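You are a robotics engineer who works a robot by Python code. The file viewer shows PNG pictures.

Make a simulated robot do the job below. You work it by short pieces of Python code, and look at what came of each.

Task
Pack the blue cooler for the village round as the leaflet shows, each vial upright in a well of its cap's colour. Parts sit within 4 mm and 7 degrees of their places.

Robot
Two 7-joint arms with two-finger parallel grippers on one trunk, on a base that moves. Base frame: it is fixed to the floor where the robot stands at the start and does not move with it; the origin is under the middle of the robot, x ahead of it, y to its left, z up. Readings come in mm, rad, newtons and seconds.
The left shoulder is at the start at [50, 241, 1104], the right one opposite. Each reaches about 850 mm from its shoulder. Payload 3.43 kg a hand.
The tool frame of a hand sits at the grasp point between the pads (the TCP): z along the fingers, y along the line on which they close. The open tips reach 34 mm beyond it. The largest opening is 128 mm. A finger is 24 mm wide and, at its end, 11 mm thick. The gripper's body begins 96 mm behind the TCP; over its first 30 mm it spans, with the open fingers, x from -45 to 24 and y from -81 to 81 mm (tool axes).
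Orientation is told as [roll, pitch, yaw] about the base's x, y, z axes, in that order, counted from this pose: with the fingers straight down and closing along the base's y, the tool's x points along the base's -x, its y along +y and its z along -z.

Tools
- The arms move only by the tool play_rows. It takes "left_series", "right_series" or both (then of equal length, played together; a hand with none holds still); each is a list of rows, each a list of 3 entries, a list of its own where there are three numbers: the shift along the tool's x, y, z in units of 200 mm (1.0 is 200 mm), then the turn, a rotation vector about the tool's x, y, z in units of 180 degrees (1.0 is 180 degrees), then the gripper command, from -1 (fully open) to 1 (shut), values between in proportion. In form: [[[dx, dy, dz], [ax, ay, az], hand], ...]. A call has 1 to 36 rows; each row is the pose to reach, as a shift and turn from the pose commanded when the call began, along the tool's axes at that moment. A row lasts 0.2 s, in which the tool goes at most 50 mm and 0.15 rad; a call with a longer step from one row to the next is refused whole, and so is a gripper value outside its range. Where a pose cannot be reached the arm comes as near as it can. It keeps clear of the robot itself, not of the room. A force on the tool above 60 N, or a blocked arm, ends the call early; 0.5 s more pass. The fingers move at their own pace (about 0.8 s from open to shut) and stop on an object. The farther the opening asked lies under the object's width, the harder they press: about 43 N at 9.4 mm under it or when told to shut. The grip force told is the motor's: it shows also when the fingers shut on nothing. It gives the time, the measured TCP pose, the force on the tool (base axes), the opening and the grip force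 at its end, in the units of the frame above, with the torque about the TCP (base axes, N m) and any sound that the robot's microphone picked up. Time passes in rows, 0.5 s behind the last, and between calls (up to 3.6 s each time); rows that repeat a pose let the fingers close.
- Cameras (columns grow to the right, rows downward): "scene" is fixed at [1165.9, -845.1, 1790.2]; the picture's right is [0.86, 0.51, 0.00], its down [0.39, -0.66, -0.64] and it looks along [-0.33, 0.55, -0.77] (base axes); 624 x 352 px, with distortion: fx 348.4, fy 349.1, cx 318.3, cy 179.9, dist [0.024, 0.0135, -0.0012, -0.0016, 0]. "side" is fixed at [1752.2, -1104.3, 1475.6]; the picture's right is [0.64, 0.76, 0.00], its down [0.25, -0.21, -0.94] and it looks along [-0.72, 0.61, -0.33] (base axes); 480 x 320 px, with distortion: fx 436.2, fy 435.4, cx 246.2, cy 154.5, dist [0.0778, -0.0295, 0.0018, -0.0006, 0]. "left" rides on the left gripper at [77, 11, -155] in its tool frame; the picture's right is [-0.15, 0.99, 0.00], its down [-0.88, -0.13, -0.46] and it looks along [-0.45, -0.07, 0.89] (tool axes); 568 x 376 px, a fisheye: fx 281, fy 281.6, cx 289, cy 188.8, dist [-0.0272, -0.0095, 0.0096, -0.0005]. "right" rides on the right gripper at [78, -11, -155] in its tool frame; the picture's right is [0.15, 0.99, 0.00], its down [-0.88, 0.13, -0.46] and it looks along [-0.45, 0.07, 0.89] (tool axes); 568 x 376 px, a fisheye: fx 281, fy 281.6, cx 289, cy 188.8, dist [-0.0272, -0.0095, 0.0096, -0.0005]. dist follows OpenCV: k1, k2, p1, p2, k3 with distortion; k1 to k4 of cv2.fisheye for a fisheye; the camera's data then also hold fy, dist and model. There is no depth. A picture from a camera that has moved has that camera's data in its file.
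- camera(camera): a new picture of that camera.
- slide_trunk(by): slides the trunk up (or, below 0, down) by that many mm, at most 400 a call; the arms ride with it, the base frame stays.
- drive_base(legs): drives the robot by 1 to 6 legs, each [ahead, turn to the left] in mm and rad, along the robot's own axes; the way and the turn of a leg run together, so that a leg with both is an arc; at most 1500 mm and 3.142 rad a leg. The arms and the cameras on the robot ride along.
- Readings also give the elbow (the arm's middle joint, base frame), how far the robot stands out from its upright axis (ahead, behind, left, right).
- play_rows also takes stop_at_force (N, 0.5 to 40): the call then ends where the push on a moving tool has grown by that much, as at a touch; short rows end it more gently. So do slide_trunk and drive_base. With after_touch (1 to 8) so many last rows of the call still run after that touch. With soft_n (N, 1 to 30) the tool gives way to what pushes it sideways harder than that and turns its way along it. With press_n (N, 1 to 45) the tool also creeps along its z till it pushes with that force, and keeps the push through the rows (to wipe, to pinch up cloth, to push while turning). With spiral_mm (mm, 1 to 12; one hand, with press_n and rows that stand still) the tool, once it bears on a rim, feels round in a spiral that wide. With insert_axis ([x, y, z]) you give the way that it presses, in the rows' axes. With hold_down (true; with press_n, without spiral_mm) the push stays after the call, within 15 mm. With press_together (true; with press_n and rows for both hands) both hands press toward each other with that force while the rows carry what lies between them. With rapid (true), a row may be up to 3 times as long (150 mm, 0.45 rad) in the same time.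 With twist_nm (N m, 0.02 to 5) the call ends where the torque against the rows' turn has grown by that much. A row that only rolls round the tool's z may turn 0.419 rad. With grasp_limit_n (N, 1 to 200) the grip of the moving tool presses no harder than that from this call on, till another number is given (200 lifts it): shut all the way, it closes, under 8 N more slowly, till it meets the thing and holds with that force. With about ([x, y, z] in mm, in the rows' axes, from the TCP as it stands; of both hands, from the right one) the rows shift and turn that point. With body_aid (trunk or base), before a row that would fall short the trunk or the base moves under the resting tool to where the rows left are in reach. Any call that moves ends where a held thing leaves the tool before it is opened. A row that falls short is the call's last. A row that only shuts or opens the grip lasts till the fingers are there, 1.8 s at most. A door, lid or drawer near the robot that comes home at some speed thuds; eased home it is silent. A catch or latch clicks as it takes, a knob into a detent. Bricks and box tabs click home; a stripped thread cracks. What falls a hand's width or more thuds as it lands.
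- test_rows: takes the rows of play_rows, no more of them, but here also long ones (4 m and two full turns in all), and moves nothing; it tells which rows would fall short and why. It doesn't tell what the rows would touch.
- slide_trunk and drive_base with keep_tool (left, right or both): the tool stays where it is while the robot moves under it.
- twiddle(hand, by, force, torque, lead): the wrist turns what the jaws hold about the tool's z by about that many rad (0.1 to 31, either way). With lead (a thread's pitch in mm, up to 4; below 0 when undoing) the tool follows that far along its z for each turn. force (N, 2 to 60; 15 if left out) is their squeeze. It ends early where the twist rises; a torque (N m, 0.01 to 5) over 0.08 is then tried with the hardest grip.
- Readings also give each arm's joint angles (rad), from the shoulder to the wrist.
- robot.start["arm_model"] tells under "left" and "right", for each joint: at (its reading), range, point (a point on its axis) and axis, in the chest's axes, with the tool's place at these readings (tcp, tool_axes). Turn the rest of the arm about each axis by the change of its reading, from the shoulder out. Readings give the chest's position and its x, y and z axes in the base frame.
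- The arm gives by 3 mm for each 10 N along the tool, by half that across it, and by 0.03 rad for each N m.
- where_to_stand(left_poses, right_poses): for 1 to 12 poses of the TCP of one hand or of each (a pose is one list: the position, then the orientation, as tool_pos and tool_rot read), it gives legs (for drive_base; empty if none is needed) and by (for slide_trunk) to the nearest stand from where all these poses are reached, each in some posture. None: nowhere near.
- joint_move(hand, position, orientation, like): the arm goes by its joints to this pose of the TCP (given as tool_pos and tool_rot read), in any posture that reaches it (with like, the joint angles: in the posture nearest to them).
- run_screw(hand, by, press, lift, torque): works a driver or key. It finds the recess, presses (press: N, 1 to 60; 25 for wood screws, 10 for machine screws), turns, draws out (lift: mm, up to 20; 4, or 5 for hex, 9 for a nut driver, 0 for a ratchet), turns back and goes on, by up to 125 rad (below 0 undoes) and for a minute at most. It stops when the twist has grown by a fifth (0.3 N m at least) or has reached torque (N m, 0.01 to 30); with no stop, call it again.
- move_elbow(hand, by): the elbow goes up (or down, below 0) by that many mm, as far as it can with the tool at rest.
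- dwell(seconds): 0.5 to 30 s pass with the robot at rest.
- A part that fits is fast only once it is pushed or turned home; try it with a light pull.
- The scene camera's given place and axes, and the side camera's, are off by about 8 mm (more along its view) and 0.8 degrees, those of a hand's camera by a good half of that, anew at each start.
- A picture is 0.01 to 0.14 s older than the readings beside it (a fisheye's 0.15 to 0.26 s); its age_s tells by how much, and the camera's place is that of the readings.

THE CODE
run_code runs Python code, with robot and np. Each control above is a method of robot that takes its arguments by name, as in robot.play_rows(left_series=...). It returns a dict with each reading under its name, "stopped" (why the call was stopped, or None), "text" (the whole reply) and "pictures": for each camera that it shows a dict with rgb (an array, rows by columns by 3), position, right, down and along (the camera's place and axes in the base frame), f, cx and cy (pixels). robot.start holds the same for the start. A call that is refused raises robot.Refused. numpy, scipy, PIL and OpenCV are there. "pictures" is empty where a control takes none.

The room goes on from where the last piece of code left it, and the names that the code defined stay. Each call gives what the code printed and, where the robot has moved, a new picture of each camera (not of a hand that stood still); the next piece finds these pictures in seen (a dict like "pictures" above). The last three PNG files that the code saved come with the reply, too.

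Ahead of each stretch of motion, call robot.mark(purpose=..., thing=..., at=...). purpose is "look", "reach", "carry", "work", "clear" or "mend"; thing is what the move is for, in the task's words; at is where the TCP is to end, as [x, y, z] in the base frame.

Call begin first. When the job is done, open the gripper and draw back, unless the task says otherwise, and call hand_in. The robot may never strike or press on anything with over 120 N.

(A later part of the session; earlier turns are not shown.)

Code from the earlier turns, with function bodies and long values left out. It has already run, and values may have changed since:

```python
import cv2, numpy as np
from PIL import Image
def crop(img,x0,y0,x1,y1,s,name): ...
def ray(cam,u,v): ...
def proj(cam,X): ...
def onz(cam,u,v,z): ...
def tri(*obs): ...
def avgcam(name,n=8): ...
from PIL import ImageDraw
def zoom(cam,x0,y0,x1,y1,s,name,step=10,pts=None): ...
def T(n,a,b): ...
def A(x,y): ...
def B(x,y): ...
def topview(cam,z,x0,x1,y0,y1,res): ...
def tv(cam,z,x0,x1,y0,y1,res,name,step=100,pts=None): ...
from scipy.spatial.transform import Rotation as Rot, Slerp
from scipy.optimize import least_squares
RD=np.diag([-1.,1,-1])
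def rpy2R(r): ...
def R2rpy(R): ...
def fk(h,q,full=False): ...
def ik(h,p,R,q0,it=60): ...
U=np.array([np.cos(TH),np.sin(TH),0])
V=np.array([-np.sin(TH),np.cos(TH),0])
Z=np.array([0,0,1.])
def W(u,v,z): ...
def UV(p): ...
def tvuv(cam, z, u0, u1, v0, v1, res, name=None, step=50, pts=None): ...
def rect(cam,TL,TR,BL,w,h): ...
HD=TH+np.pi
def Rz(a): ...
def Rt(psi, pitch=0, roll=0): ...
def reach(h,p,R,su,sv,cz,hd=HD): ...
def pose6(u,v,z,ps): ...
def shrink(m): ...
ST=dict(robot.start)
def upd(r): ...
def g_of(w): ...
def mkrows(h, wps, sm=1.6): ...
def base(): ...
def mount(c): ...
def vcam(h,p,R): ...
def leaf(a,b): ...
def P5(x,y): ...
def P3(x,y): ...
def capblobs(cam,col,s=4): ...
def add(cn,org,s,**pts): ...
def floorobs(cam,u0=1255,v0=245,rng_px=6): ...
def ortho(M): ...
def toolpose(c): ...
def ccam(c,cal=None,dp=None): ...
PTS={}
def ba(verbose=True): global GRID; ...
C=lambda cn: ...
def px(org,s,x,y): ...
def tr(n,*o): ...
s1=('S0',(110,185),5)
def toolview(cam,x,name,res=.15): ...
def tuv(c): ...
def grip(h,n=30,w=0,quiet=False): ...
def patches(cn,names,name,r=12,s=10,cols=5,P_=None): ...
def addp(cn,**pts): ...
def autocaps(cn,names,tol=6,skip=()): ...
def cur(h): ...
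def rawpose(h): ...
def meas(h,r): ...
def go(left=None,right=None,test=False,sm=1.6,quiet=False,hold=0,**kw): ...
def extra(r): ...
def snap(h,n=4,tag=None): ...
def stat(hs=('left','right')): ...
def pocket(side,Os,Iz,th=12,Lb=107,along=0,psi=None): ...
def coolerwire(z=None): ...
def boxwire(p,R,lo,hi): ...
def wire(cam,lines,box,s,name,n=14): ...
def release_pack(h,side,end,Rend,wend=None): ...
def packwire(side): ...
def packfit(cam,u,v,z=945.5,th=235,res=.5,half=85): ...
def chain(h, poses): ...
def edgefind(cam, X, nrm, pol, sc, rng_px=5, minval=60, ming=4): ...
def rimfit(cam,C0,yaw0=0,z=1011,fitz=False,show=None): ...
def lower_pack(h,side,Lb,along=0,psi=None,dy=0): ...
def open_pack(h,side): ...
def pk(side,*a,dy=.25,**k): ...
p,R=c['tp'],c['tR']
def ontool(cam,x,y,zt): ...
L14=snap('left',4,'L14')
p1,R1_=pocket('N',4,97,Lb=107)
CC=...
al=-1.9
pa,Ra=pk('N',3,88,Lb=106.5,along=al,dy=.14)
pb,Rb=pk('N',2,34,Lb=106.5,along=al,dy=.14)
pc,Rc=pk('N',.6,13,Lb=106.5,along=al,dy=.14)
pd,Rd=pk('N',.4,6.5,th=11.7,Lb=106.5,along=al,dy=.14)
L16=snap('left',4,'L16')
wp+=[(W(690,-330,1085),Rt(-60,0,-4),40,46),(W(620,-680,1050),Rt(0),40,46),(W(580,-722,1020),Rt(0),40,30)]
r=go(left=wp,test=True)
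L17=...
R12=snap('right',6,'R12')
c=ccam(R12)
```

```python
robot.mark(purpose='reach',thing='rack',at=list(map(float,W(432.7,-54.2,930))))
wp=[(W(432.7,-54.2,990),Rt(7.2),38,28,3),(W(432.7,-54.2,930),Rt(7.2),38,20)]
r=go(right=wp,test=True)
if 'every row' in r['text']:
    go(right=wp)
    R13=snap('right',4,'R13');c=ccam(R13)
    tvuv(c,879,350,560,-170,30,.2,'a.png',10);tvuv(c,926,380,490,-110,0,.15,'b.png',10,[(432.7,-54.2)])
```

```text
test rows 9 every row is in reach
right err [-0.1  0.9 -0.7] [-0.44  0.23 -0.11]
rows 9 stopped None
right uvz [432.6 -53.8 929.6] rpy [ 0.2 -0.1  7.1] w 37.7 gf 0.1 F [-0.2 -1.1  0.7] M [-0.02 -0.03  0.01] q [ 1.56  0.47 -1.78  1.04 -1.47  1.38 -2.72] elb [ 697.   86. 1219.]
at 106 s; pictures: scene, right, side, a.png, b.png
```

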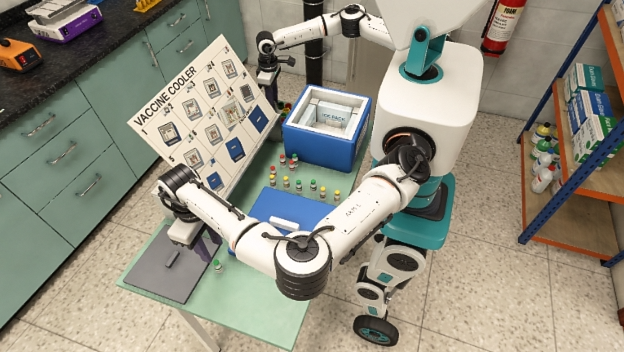

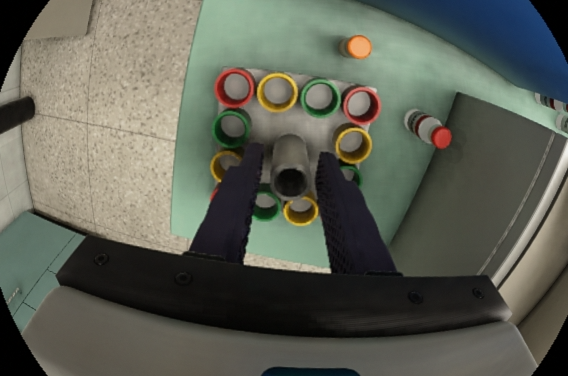

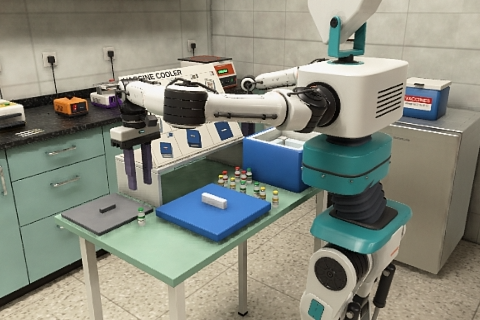

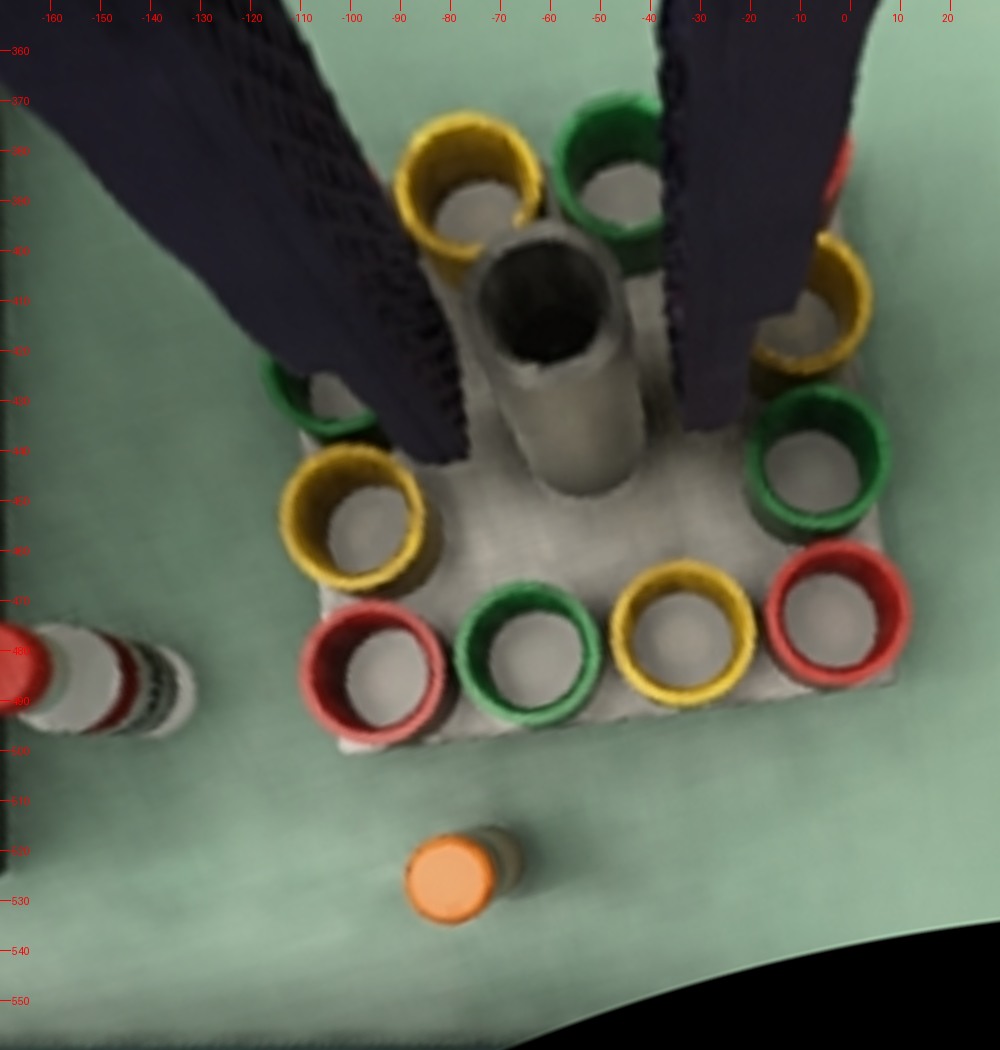

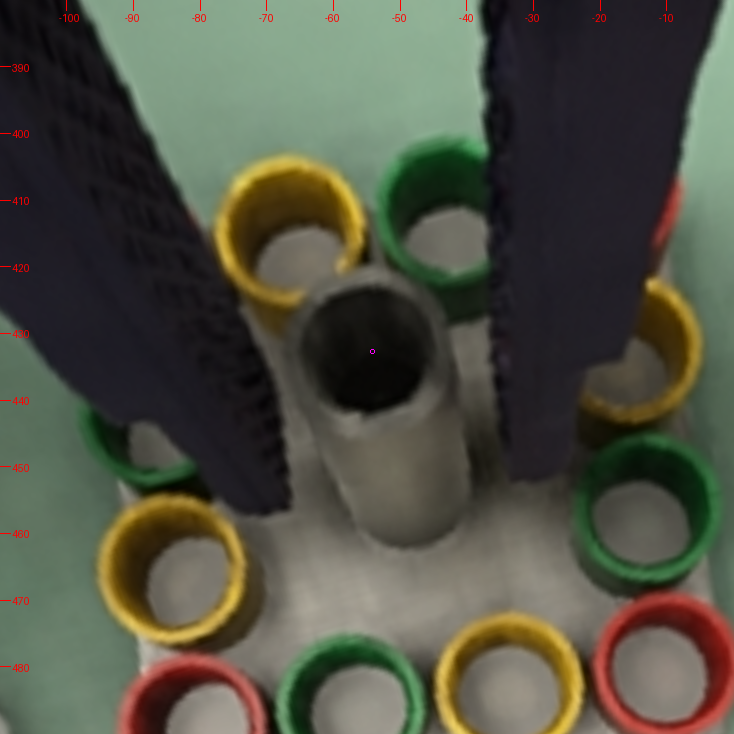

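```python
grip('right',30)
R14=snap('right',5,'R14')
WELLS={'rNL':(1.5,-1.5),'rFL':(-1.5,-1.5),'rFR':(-1.5,1.5),'rNR':(1.5,1.5),'gN':(1.5,-.5),'gL':(-.5,-1.5),'gF':(-1.5,.5),'gR':(.5,1.5),'yN':(1.5,.5),'yL':(.5,-1.5),'yF':(-1.5,-.5),'yR':(-.5,1.5)}
RP=dict(pitch=30.95,ro=14.6,ri=12.0)
def wellpos(Rc,yaw,n,z=0):
    a,b=WELLS[n];return Rc*np.array([1,1,0])+Rz(np.radians(yaw))@(RP['pitch']*(a*U+b*V))+z*Z
def rackfit(cam,C0,yaw0,z0,free=False,wells=None,name=None,pr=True):
    im=cam['rgb'].astype(np.float32);sc=(im.max(2)-im.min(2))/(im.max(2)+25)*200
    A_=[];N=[];O=[]
    for n in (wells or WELLS):
        w=wellpos(C0,yaw0,n,z0);d=cam['position']-w;d[2]=0;dn=np.linalg.norm(d);d/=dn
        for a in np.linspace(0,2*np.pi,32,endpoint=False):
            nr=np.array([np.cos(a),np.sin(a),0]);k=nr@d*dn
            if k<RP['ro']-3:A_.append(WELLS[n]);N.append(nr);O.append(1)
            if k>RP['ri']+3:A_.append(WELLS[n]);N.append(nr);O.append(0)
    A_=np.array(A_);N=np.array(N);O=np.array(O)[:,None]
    def model(x):return C0*np.array([1,1,0])+x[0]*U+x[1]*V+(x[4]*(A_[:,:1]*U+A_[:,1:]*V))@Rz(np.radians(x[2])).T+N*np.where(O,x[5],x[6])+(z0+x[3])*Z
    x=np.array([0,0,yaw0,0,RP['pitch'],RP['ro'],RP['ri']]);x0=x.copy()
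    for it in range(4):
        q,n,ok=edgefind(cam,model(x),N,np.where(O,-1,1),sc,3.5 if it==0 else 2,30,12)
        f=lambda x:np.r_[((proj(cam,model(x))-q)*n).sum(1)[ok]/.35,x[3]/(1 if free else .01),(x[4]-x0[4])/(.2 if free else .001),(x[5:]-x0[5:])/.3]
        s=least_squares(f,x,loss='cauchy');x=s.x
    Cn=C0*np.array([1,1,0])+x[0]*U+x[1]*V
    if pr:print('rack: centre',UV(Cn)[:2],'yaw %.2f dz %.1f pitch %.2f ro %.1f ri %.1f n %d med %.2f'%(*x[2:],ok.sum(),np.median(np.abs(s.fun))*.35))
    return Cn,x[2]
for k in['R12','R13','R14']:
    rackfit(C(k),W(432.7,-54.2,0),7.2,879);rackfit(C(k),W(432.7,-54.2,0),7.2,879,free=True)
c=C('R14');Cn,yw=rackfit(c,W(432.7,-54.2,0),7.2,879)
off=c['tR'].T@(Cn+857.5*Z-c['tp']);dyaw=yw-np.degrees(Rot.from_matrix(Rz(HD).T@c['tR']@RD).as_euler('xyz'))[2];print(off,dyaw)
```

```text
right uvz [432.6 -53.8 929.6] rpy [ 0.2 -0.1  7.1] w 25.6 gf 26.0 F [-1.  -0.   0.6] M [ 0.01 -0.    0.  ] q [ 1.56  0.48 -1.78  1.04 -1.47  1.38 -2.71] elb [ 700.   86. 1220.]
rack: centre [433.1 -54.2] yaw 7.15 dz 0.0 pitch 30.95 ro 13.4 ri 10.0 n 349 med 0.25
rack: centre [433.  -54.2] yaw 7.19 dz 0.1 pitch 31.05 ro 13.3 ri 10.1 n 351 med 0.28
rack: centre [432.6 -54.7] yaw 7.28 dz 0.0 pitch 30.95 ro 15.0 ri 10.5 n 241 med 0.26
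rack: centre [432.3 -54.8] yaw 7.30 dz 0.5 pitch 31.14 ro 14.7 ri 10.9 n 246 med 0.24
rack: centre [432.9 -54.4] yaw 7.28 dz 0.0 pitch 30.95 ro 15.0 ri 10.6 n 250 med 0.25
rack: centre [432.7 -54.4] yaw 7.28 dz 0.5 pitch 31.06 ro 14.8 ri 10.8 n 255 med 0.25
rack: centre [432.9 -54.4] yaw 7.28 dz 0.0 pitch 30.95 ro 15.0 ri 10.6 n 250 med 0.25
[ 0.37662398  0.38215252 72.15106219] 0.13439165288120947
at 108 s; pictures: scene, right, side
```

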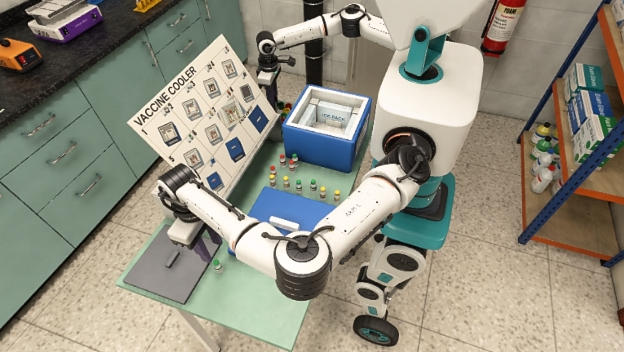

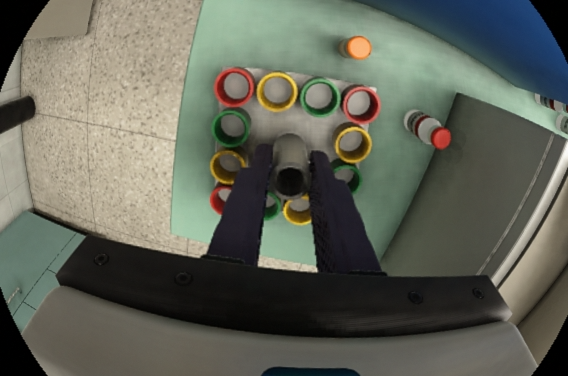

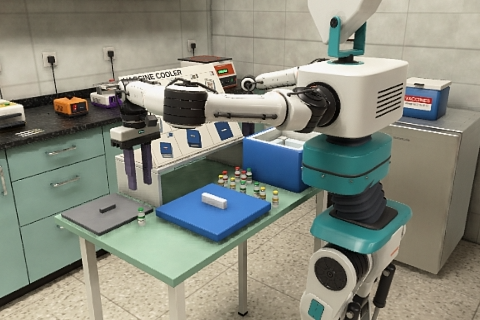

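```python
RP.update(pitch=31.0,ro=14.8,ri=10.8)
CC=W(687.4,-133.8,0)
wp=[(W(434,-54.5,1010),Rt(7),None,35),(W(465,-64,1110),Rt(6),None,44),(W(687,-133.8,1108),Rt(.1),None,44),(W(687,-133.8,1058),Rt(.1),None,25)]
r=go(right=wp,test=True)
if 'every row' in r['text']:
    robot.mark(purpose='carry',thing='rack into the cooler',at=list(map(float,W(687,-133.8,957.6))))
    go(right=wp)
    R15=snap('right',5,'R15');c=ccam(R15);CCn,yw=rimfit(c,CC);rimfit(c,CC,fitz=True)
    zb=(c['tp']+c['tR']@off)[2];print(zb)
    Cn,ywr=rackfit(c,CC,0,zb+21.5)
    CC=CCn
    tvuv(c,974,570,810,-250,-20,.2,'a.png',10)
```

```text
test rows 14 every row is in reach
right err [-0.1  1.   1.2] [ 0.11 -0.23  0.17]
rows 14 stopped None
right uvz [ 686.9 -133.3 1058.6] rpy [-0.1  0.1  0.2] w 25.6 gf 25.4 F [ 0.9 -0.1 -1.7] M [-0.01  0.   -0.01] q [ 1.92  0.75 -1.7   2.19 -1.29  1.52 -1.75] elb [ 757.  157. 1301.]
rim: centre [ 686.9 -134.5] yaw -0.02 dz -0.0 bloom -0.3 n 142 med 0.28
rim: centre [ 687.3 -133.5] yaw 0.10 dz -2.3 bloom -0.3 n 145 med 0.20
986.4494884707455
rack: centre [ 687.3 -133.7] yaw 0.36 dz 0.0 pitch 31.00 ro 14.8 ri 10.6 n 253 med 0.25
at 111 s; pictures: scene, right, side, a.png
```

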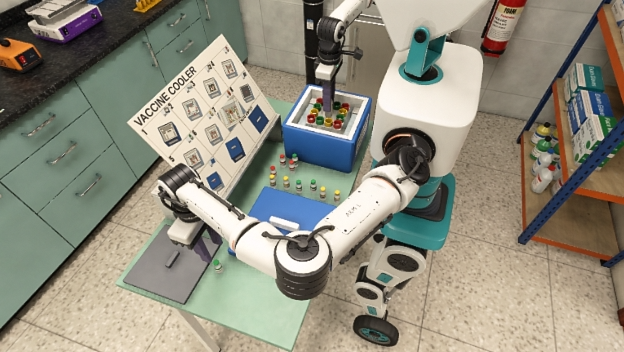

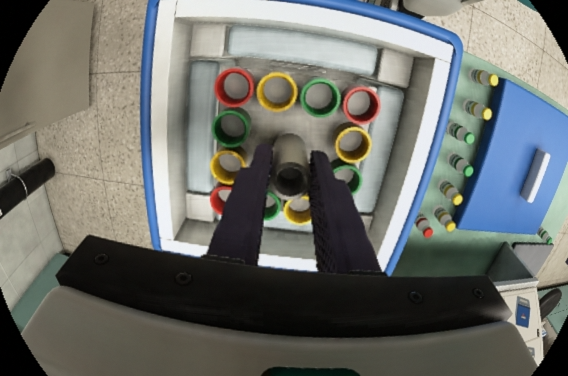

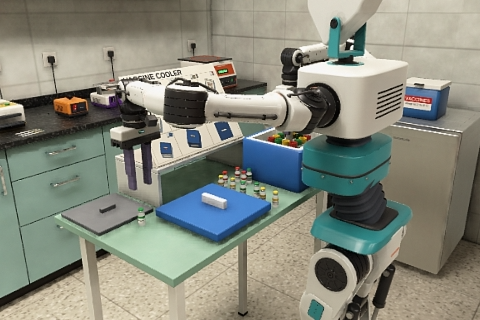

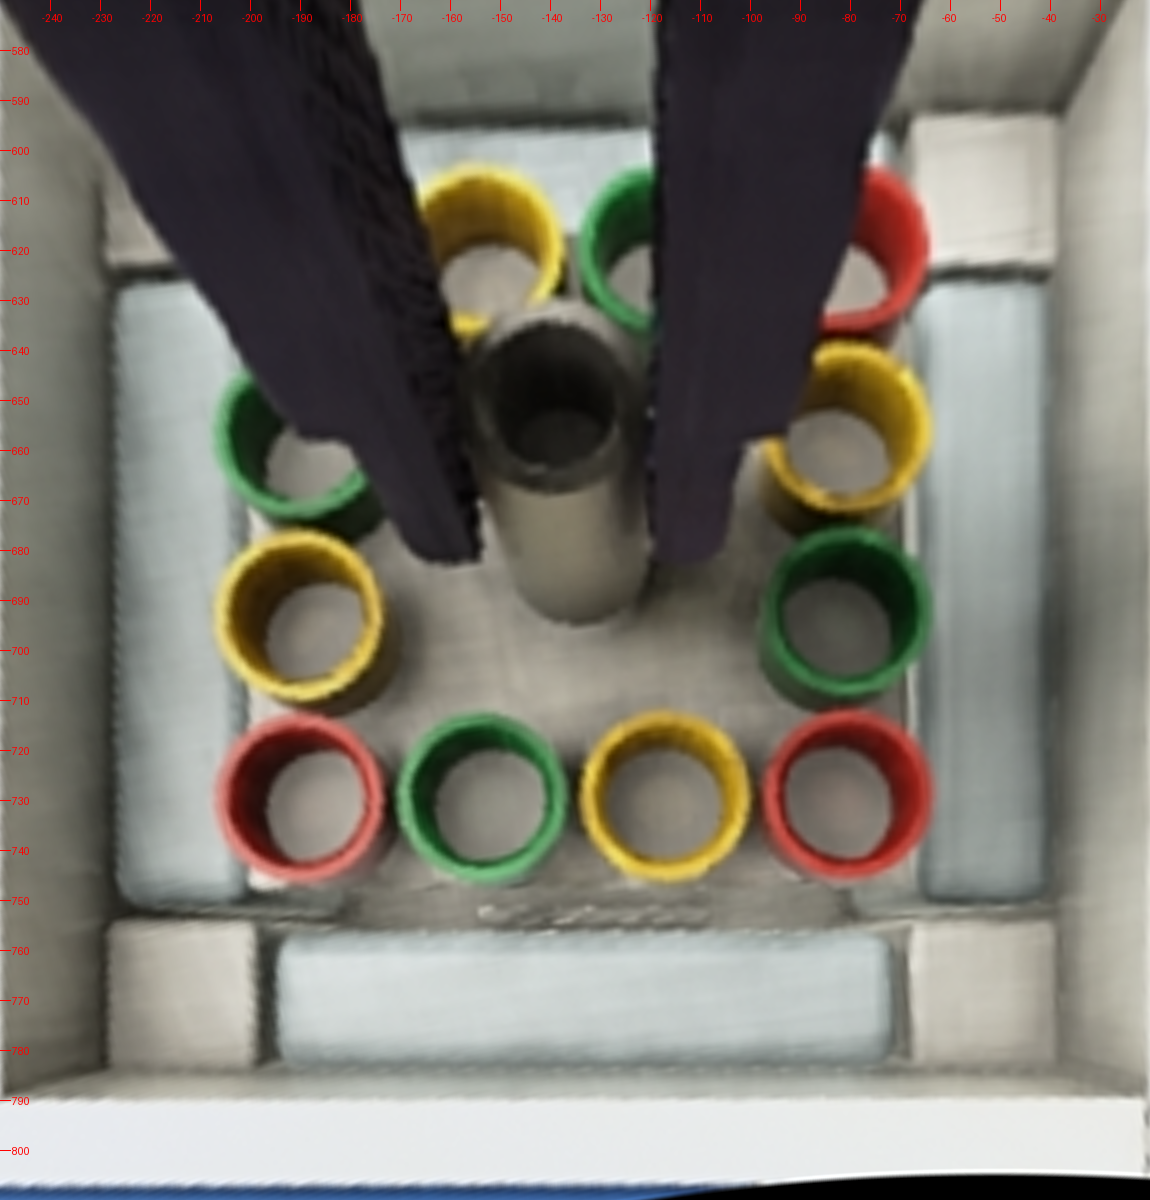

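```python
CC=W(687.3,-133.5,0)
p0,R0_=cur('right');Rg=Rt(0)
t0=W(686.9,-133.2,0)
r=go(right=[(t0+992*Z,Rg,None,12),(t0+964*Z,Rg,None,5),(t0+953*Z,Rg,None,1.8)],stop_at_force=3.5,hold=2)
R16=snap('right',5,'R16');c=ccam(R16);rimfit(c,CC,fitz=True);zb=(c['tp']+c['tR']@off)[2];print(zb)
Cn,ywr=rackfit(c,CC,0,zb+21.5)
tvuv(c,zb+23,600,780,-225,-45,.17,'a.png',10)
```

```text
right err [-0.9 -0.   2.9] [-0.29  0.29  0.44]
rows 21 stopped stopped in row 18 (right hand): the force on the tool changed by as much as was asked; the commanded pose now lies on the row's line, as far along as the tool got
  > stopped in row 18 (right hand): the force on the tool changed by as much as was asked; the commanded pose now lies on the row's line, as far along as the tool got
right uvz [ 686.  -133.2  955.9] rpy [ 0.3 -0.3  0.4] w 25.6 gf 25.6 F [-0.3 -0.6 -0.5] M [0.03 0.1  0.02] q [ 1.73  0.74 -1.86  2.22 -1.59  1.35 -1.69] elb [ 745.  159. 1258.]
rim: centre [ 687.4 -133.3] yaw 0.18 dz -0.1 bloom -0.2 n 71 med 0.09
883.7507691929989
rack: centre [ 686.  -134.1] yaw 0.47 dz 0.0 pitch 31.00 ro 14.9 ri 10.7 n 232 med 0.27
at 117 s; pictures: scene, right, side, a.png
```

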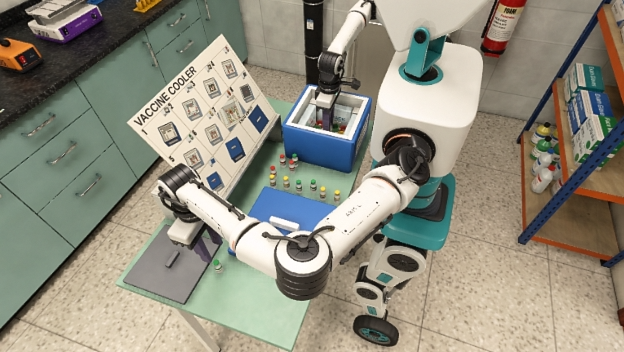

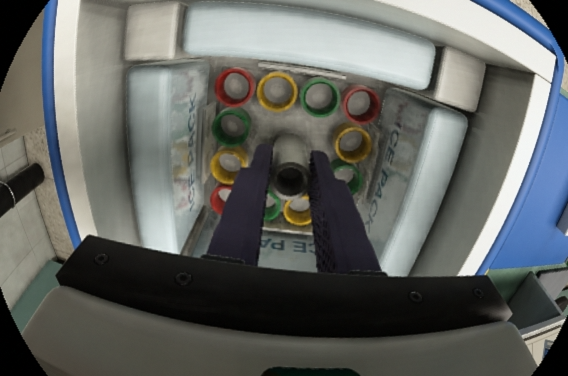

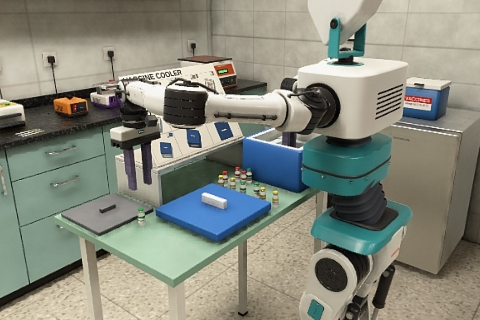

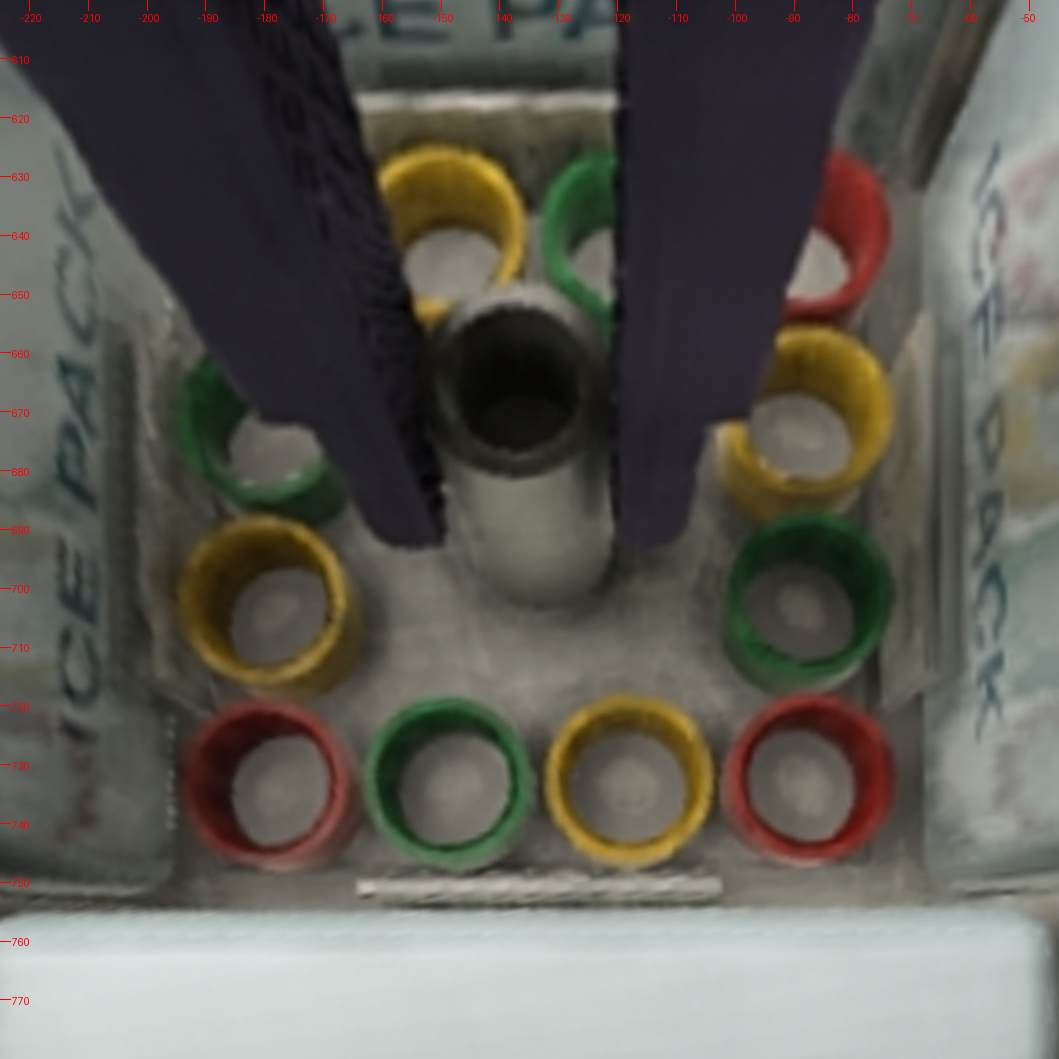

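```python
robot.mark(purpose='clear',thing='rack',at=list(map(float,W(680,-150,1065))))
p0,R0_=cur('right')
go(right=[(p0,R0_,38,10,2.5),(p0+45*Z,Rt(0),38,25),(W(680,-150,1065),Rt(0),38,35)],sm=1.2)
R17=snap('right',6,'R17');c=ccam(R17);CCr,ywc=rimfit(c,CC);rimfit(c,CC,fitz=True)
RC,RY=rackfit(c,CC,0,905.5);rackfit(c,CC,0,905.5,free=True)
def vialwire(p,prof):
    L=[]
    for z,r in prof:
        cs=[p*np.array([1,1,0])+np.array([r*np.cos(a),r*np.sin(a),z]) for a in np.linspace(0,2*np.pi,9)];L+=[(cs[i],cs[i+1]) for i in range(8)]
    return L
def sideview(cam,p,res=.1):
    d=p-cam['position'];d[2]=0;d/=np.linalg.norm(d);t=np.cross(d,Z)
    ZZ,TT=np.meshgrid(np.arange(935,840,-res),np.arange(-16,16,res),indexing='ij')
    Pn=(p*np.array([1,1,0])+TT[...,None]*t+ZZ[...,None]*Z).reshape(-1,3)
    uv=proj(cam,Pn).astype(np.float32).reshape(ZZ.shape+(2,));return cv2.remap(cam['rgb'],uv[...,0],uv[...,1],cv2.INTER_CUBIC)
a=np.hstack([sideview(C(k),PTS[n]) for k,n in[('R14','r4'),('R10','y3'),('D0','y4'),('R0','o')]])
im=Image.fromarray(a);d=ImageDraw.Draw(im)
for z in range(850,935,10):Y=(935-z)/.1;d.line([0,Y,a.shape[1],Y],fill=(255,0,0));d.text((2,Y),str(z),fill=(255,0,0))
for k in range(4):
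    for x in(-10,10):d.line([k*320+160+x*10,0,k*320+160+x*10,950],fill=(0,0,255))
im.save('a.png')
tvuv(c,905.5,600,780,-225,-45,.17,'b.png',10,[UV(wellpos(RC,RY,n)) for n in WELLS])
```

```text
right err [ 0.6 -0.8 -0.9] [ 0.46 -0.   -0.14]
rows 8 stopped None
right uvz [ 680.3 -150.4 1064.6] rpy [-0.2  0.  -0.1] w 38.4 gf 0.0 F [ 0.2 -0.6 -0.2] M [ 0.04  0.04 -0.02] q [ 1.92  0.68 -1.69  2.14 -1.28  1.52 -1.71] elb [ 742.  139. 1312.]
rim: centre [ 687.1 -133. ] yaw 0.35 dz 1.1 bloom -0.2 n 149 med 0.20
rim: centre [ 687.1 -133. ] yaw 0.35 dz 1.1 bloom -0.2 n 149 med 0.20
rack: centre [ 685.7 -133.3] yaw 0.14 dz 0.0 pitch 31.00 ro 14.4 ri 10.3 n 324 med 0.26
rack: centre [ 685.7 -133.3] yaw 0.16 dz 0.1 pitch 31.14 ro 14.0 ri 10.4 n 321 med 0.26
at 120 s; pictures: scene, right, side, a.png, b.png
```

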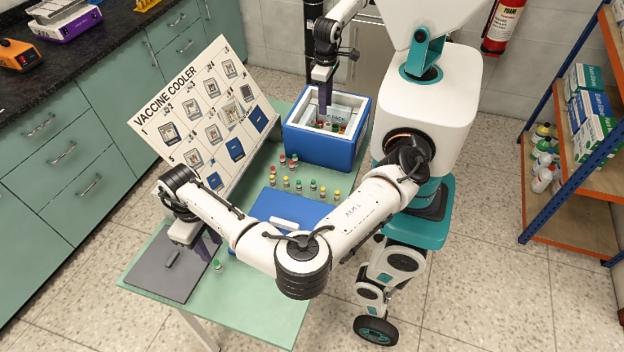

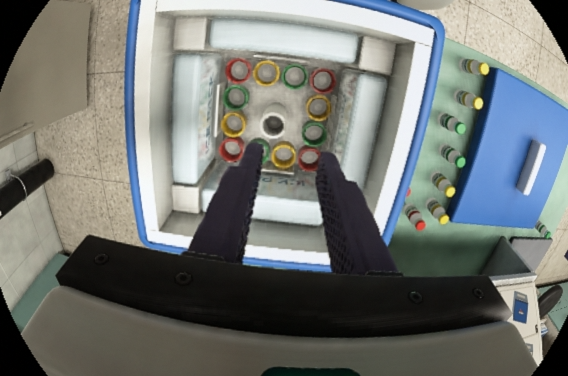

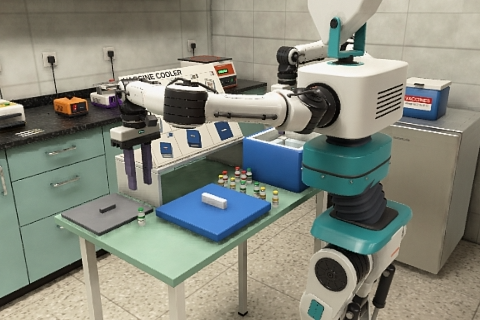

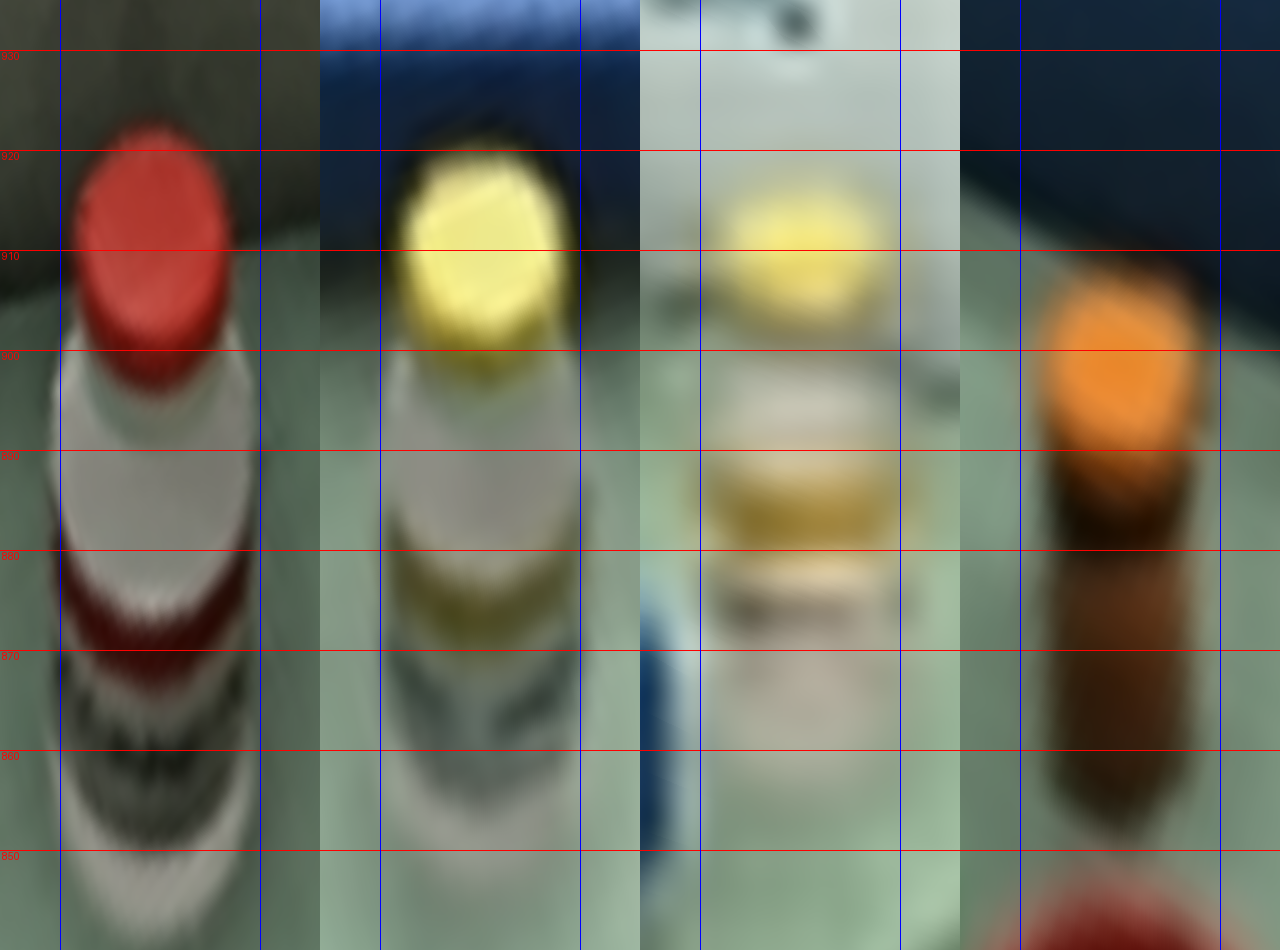

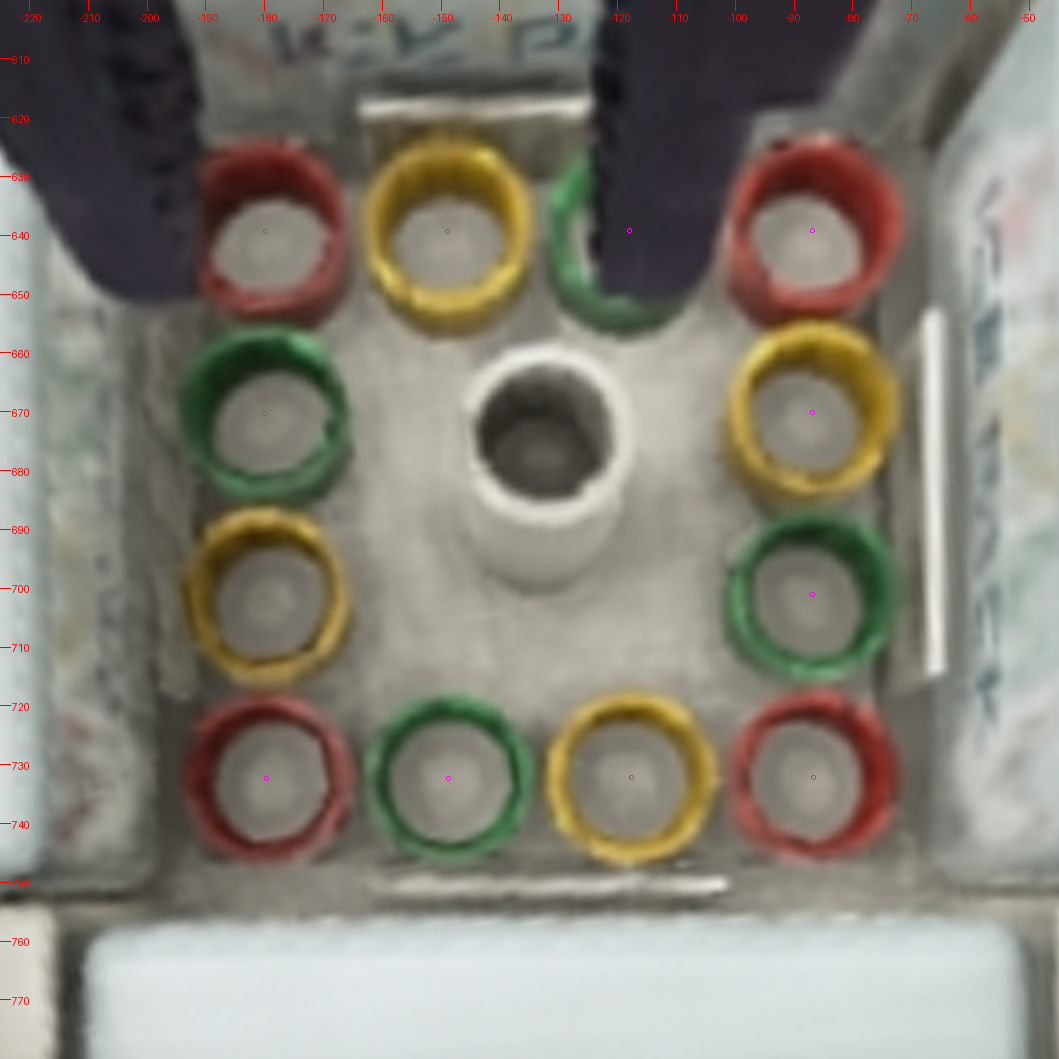

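```python
RC,RY=W(685.7,-133.3,0),0.15;CC=W(687.1,-133.0,0)
zoom(C('R11'),380,60,568,280,5,'a.png');zoom(C('L10'),330,0,568,130,5,'b.png');zoom(C('R3'),300,100,500,280,5,'c.png')
```

```text
at 120 s; pictures: a.png, b.png, c.png
```

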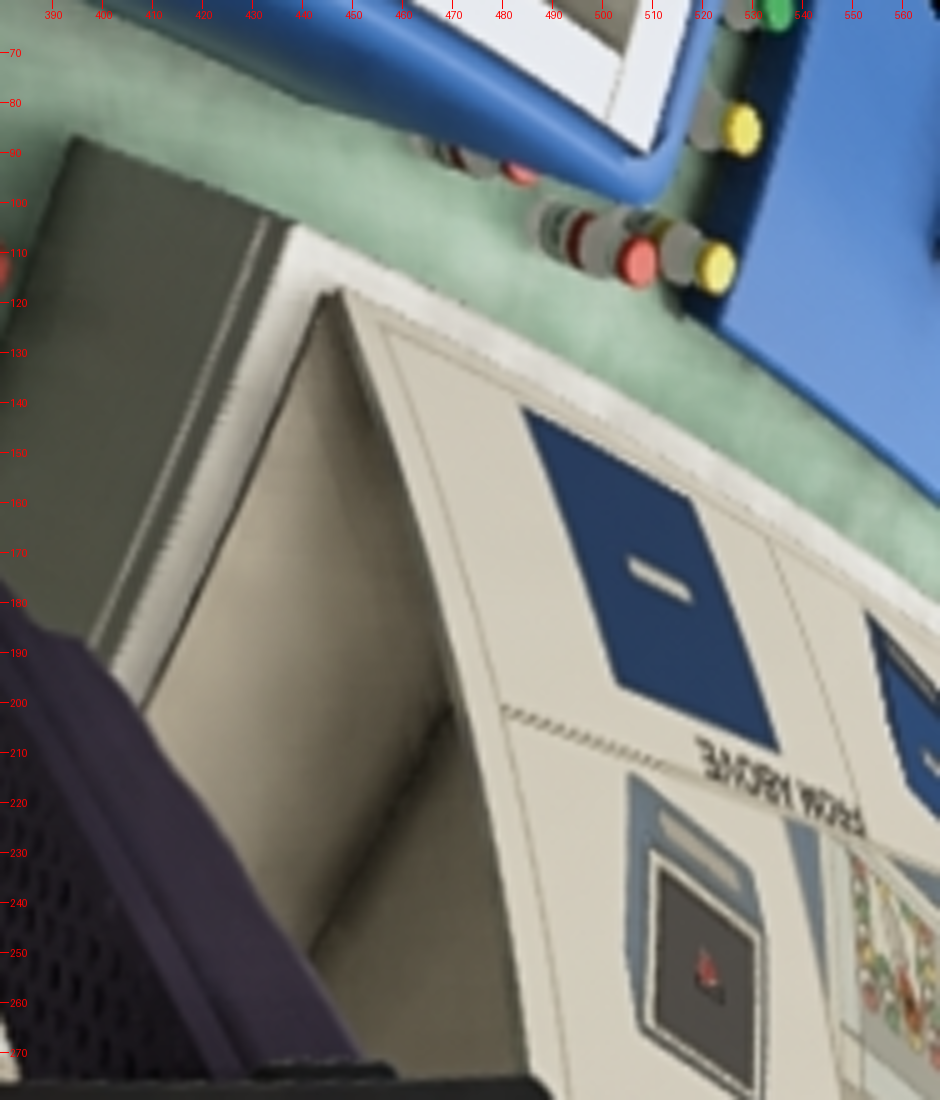

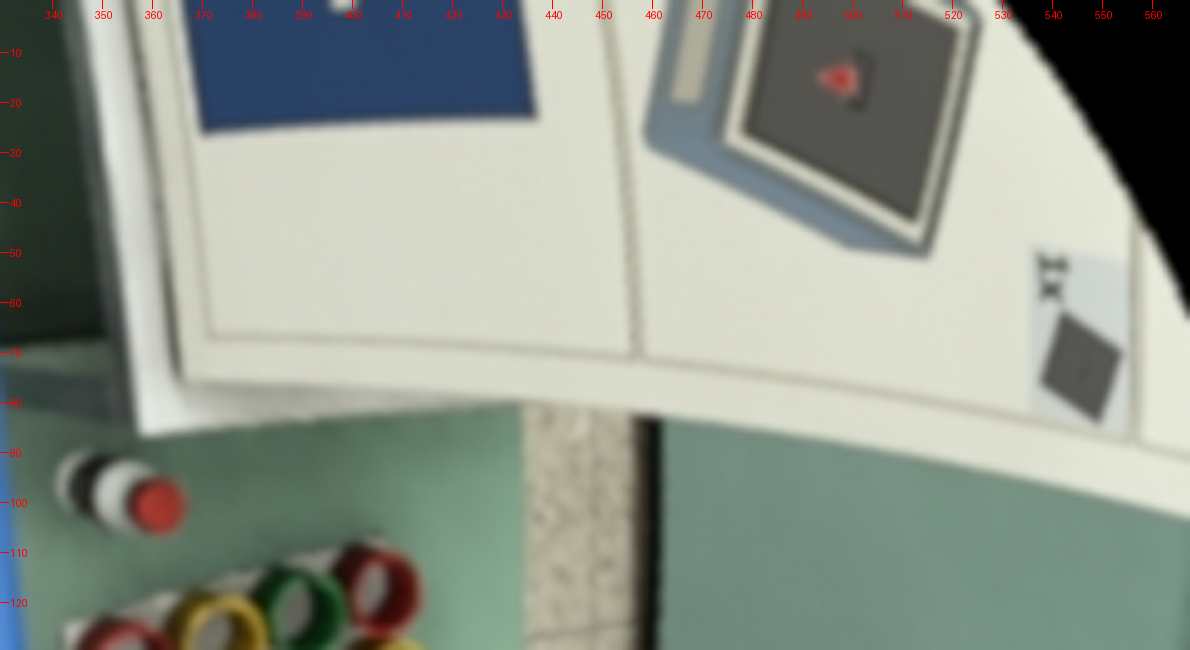

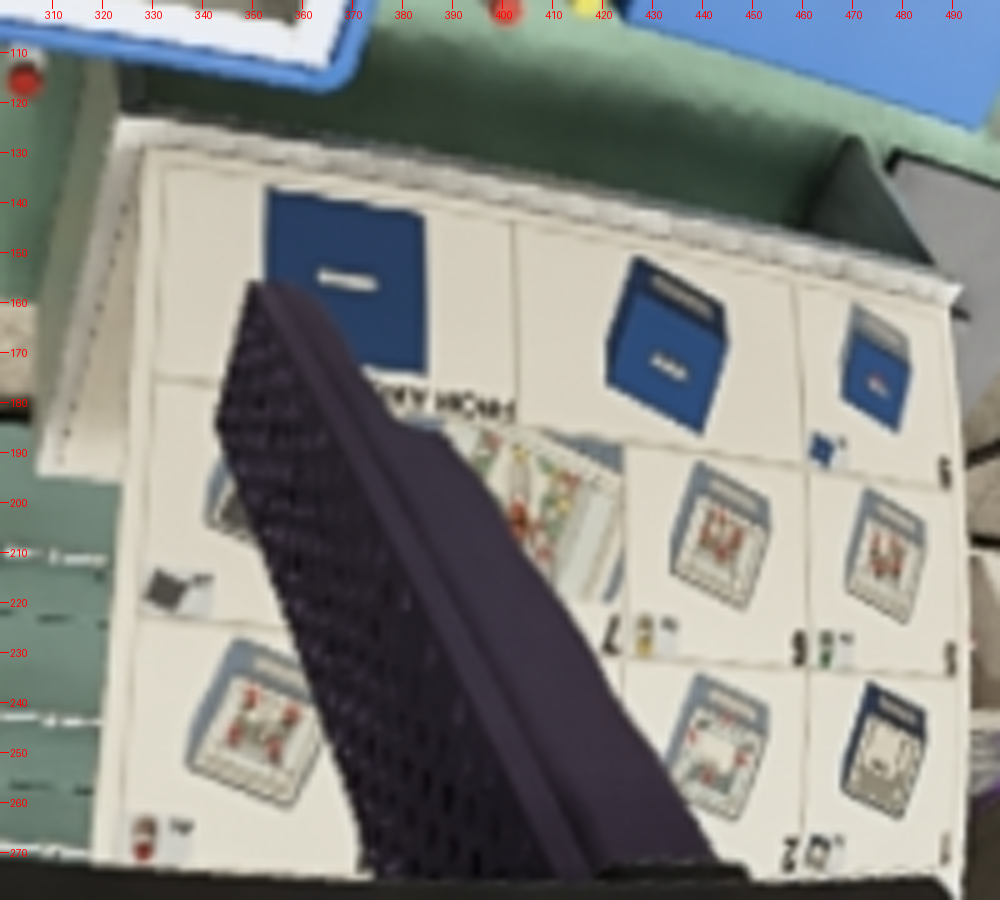

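```python
k11=('R11',(380,60),5);k10=('L10',(330,0),5);k3=('R3',(300,100),5)
tr('shelf corner',(*k11,295,224),(*k10,141,435),(*k3,116,116))
tr('leaf BR',(*k11,341,289),(*k10,186,379),(*k3,142,148))
tr('line2',(*k11,499,706),(*k10,639,358),(*k3,156,380))
tr('shelf left',(*k3,963,285),(*s1,537,141))
tr('TR',('S0',(115,25),6,642,53),('D0',(100,50),7,790,95))
tr('TL',('S0',(115,25),6,70,585),('D0',(100,50),7,125,187))
print(UV(onz(C('R11'),*px((380,60),5,74,135),857.5)))
def gripper_pts(p,R,w,h='right'):
    def box(lo,hi,n=9):
        g=np.stack(np.meshgrid(*[np.linspace(a,b,n) for a,b in zip(lo,hi)],indexing='ij'),-1).reshape(-1,3);return g
    s=-1 if h=='right' else 1
    parts=dict(body=box((-45,-81,-160),(26,81,-96),14),cam=box((50,s*11-28,-185),(105,s*11+28,-135)),wrist=box((-75,-50,-290),(55,50,-160)),
       fing=np.vstack([box((-12,a*w/2,-10),(12,a*(w/2+11),34),5) for a in(1,-1)]+[box((-12,a*w/2,-96),(12,a*(w/2+17),-10),7) for a in(1,-1)]))
    return {k:v@R.T+p for k,v in parts.items()}
def sd_box(X,lo,hi):
    d=np.maximum(np.array(lo)-X,X-np.array(hi));return np.linalg.norm(np.maximum(d,0),axis=1)+np.minimum(d.max(1),0)
def clear(p,R,w,h='right'):
    out={}
    a=np.array([LB[0],0,LB[1]]);e1=np.array([LT[0]-LB[0],0,LT[1]-LB[1]]);Ln=np.linalg.norm(e1);e1/=Ln;e3=np.array([e1[2],0,-e1[0]])
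    for k,X in gripper_pts(p,R,w,h).items():
        Y=np.stack([X@U,X@V,X@Z],1);Q=np.stack([(Y-a)@e1,Y[:,1],(Y-a)@e3],1)
        out[k]=dict(leaf=round(sd_box(Q,(0,-618,-4),(Ln,LV,0)).min()),shelf=round(sd_box(Y,(320,-626,857),(SU,SV,SZ)).min()),cooler=round(sd_box(Y,(563,-258,857),(812,-9,1012)).min()))
    return out
```

```text
shelf corner [ 526.8 -179.6  992. ] [0.9, 0.4, 0.5]
leaf BR [ 518.8 -190.9  999. ] [0.6, 0.6, 0.1]
line2 [ 472.6 -200.2 1078.9] [0.6, 0.8, 1.2]
shelf left [ 531.1 -619.5  989.8] [1.2, 1.2]
TR [ 368.2 -188.9 1253.2] [0.7, 0.7]
TL [ 369.8 -613.8 1256.6] [0.5, 0.5]
[ 526.7 -183.6  857.5]
at 120 s; pictures: none, as the robot has not moved
```

```python
LB=(519,999);LT=(369,1254);LV=-189;SU,SV,SZ=529,-179,993
ZT=912.0;GD=8.5
def vgrasp(c,psi,pitch=0,ztop=None,gd=None):
    # TCP pose with the fingertips' mid point gd under the cap's top
    ztop=ZT if ztop is None else ztop;gd=GD if gd is None else gd
    R=Rt(psi,pitch);tip=c*np.array([1,1,0])+(ztop-gd)*Z
    k=np.array([0,0,1.])*(gd-3)            # pad line passes through the cap's middle
    mid=tip+k;p=mid-R[:,2]*(34-(gd-3))
    return p,R
for n,ps,pt in[('r4',-90,-15),('r4',-90,-20),('r4',-90,-25),('r4',90,0),('r4',90,10),('r1',0,0),('r3',0,0),('r2',-90,0),('g1',-90,0),('y1',0,0),('y2',-90,0)]:
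    p,R=vgrasp(PTS[n],ps,pt);o=clear(p,R,26)
    print(n,ps,pt,{k:min(v.items(),key=lambda t:t[1]) for k,v in o.items()})
p,R=vgrasp(PTS['r4'],-90,-20);chain('right',[(p+150*Z,R),(p,R)])
for w_,ps,pt in[('rFL',-90,-20),('rNL',-90,-20),('rNR',0,0),('rNR',-90,0),('gN',-90,0),('yN',-90,0),('gF',-90,0)]:
    p,R=vgrasp(wellpos(RC,RY,w_),ps,pt,942);print(w_,end=' ');chain('right',[(p+130*Z,R),(p,R)])
for n,ps in[('y1',0),('y4',-90),('y4',0),('y3',-90),('g2',-90),('r2',-90)]:
    p,R=vgrasp(PTS[n],ps);print(n,ps,end=' ');chain('right',[(p+150*Z,R),(p,R)])
```

```text
Traceback (most recent call last):
  File "code56", line 12, in <module>
    p,R=vgrasp(PTS[n],ps,pt);o=clear(p,R,26)
                               ~~~~~^^^^^^^^
  File "code55", line 21, in clear
    a=np.array([LB[0],0,LB[1]]);e1=np.array([LT[0]-LB[0],0,LT[1]-LB[1]]);Ln=np.linalg.norm(e1);e1/=Ln;e3=np.array([e1[2],0,-e1[0]])
                                                                                               ^^^^^^
numpy._core._exceptions._UFuncOutputCastingError: Cannot cast ufunc 'divide' output from dtype('float64') to dtype('int64') with casting rule 'same_kind'
at 120 s; pictures: none, as the robot has not moved
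```

```python
LB=(519.,999.);LT=(369.,1254.)
for n,ps,pt in[('r4',-90,-15),('r4',-90,-20),('r4',-90,-25),('r4',90,0),('r4',90,10),('r1',0,0),('r3',0,0),('r2',-90,0),('g1',-90,0),('y1',0,0),('y2',-90,0)]:
    p,R=vgrasp(PTS[n],ps,pt);o=clear(p,R,26)
    print(n,ps,pt,{k:min(v.items(),key=lambda t:t[1]) for k,v in o.items()})
p,R=vgrasp(PTS['r4'],-90,-20);chain('right',[(p+150*Z,R),(p,R)])
for w_,ps,pt in[('rFL',-90,-20),('rNL',-90,-20),('rNR',0,0),('rNR',-90,0),('gN',-90,0),('yN',-90,0),('gF',-90,0)]:
    p,R=vgrasp(wellpos(RC,RY,w_),ps,pt,942);print(w_,end=' ');chain('right',[(p+130*Z,R),(p,R)])
for n,ps in[('y1',0),('y4',-90),('y4',0),('y3',-90),('g2',-90),('r2',-90)]:
    p,R=vgrasp(PTS[n],ps);print(n,ps,end=' ');chain('right',[(p+150*Z,R),(p,R)])
```

```text
r4 -90 -15 {'body': ('cooler', 6), 'cam': ('leaf', 2), 'wrist': ('leaf', 36), 'fing': ('shelf', 17)}
r4 -90 -20 {'body': ('cooler', -1), 'cam': ('leaf', 7), 'wrist': ('leaf', 53), 'fing': ('shelf', 17)}
r4 -90 -25 {'body': ('cooler', -3), 'cam': ('leaf', 16), 'wrist': ('cooler', 46), 'fing': ('shelf', 17)}
r4 90 0 {'body': ('leaf', -2), 'cam': ('cooler', 86), 'wrist': ('leaf', -1), 'fing': ('shelf', 18)}
r4 90 10 {'body': ('cooler', 15), 'cam': ('cooler', 72), 'wrist': ('leaf', 2), 'fing': ('shelf', 17)}
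r1 0 0 {'body': ('cooler', 22), 'cam': ('cooler', 60), 'wrist': ('leaf', 35), 'fing': ('cooler', 9)}
r3 0 0 {'body': ('leaf', 21), 'cam': ('cooler', 84), 'wrist': ('leaf', 27), 'fing': ('shelf', 27)}
r2 -90 0 {'body': ('cooler', 23), 'cam': ('leaf', 107), 'wrist': ('cooler', 86), 'fing': ('cooler', 41)}
g1 -90 0 {'body': ('cooler', 22), 'cam': ('cooler', 94), 'wrist': ('cooler', 86), 'fing': ('cooler', 9)}
y1 0 0 {'body': ('leaf', 33), 'cam': ('cooler', 113), 'wrist': ('leaf', 39), 'fing': ('shelf', 41)}
y2 -90 0 {'body': ('leaf', 41), 'cam': ('shelf', 113), 'wrist': ('cooler', 99), 'fing': ('shelf', 68)}
every row is in reach
rFL every row is in reach
rNL every row is in reach
rNR every row is in reach
rNR every row is in reach
gN every row is in reach
yN every row is in reach
gF every row is in reach
y1 0 every row is in reach
y4 -90 every row is in reach
y4 0 right hand would fall short: row 1, 2 (row 1: the arm would meet the robot's body; short by 48.0 mm and 0.0 rad; the last pose is in reach with the trunk moved by -250.0 mm; with body_aid the robot looks for a place from which the rows are in reach)
y3 -90 every row is in reach
g2 -90 every row is in reach
r2 -90 every row is in reach
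at 120 s; pictures: scene, side
```

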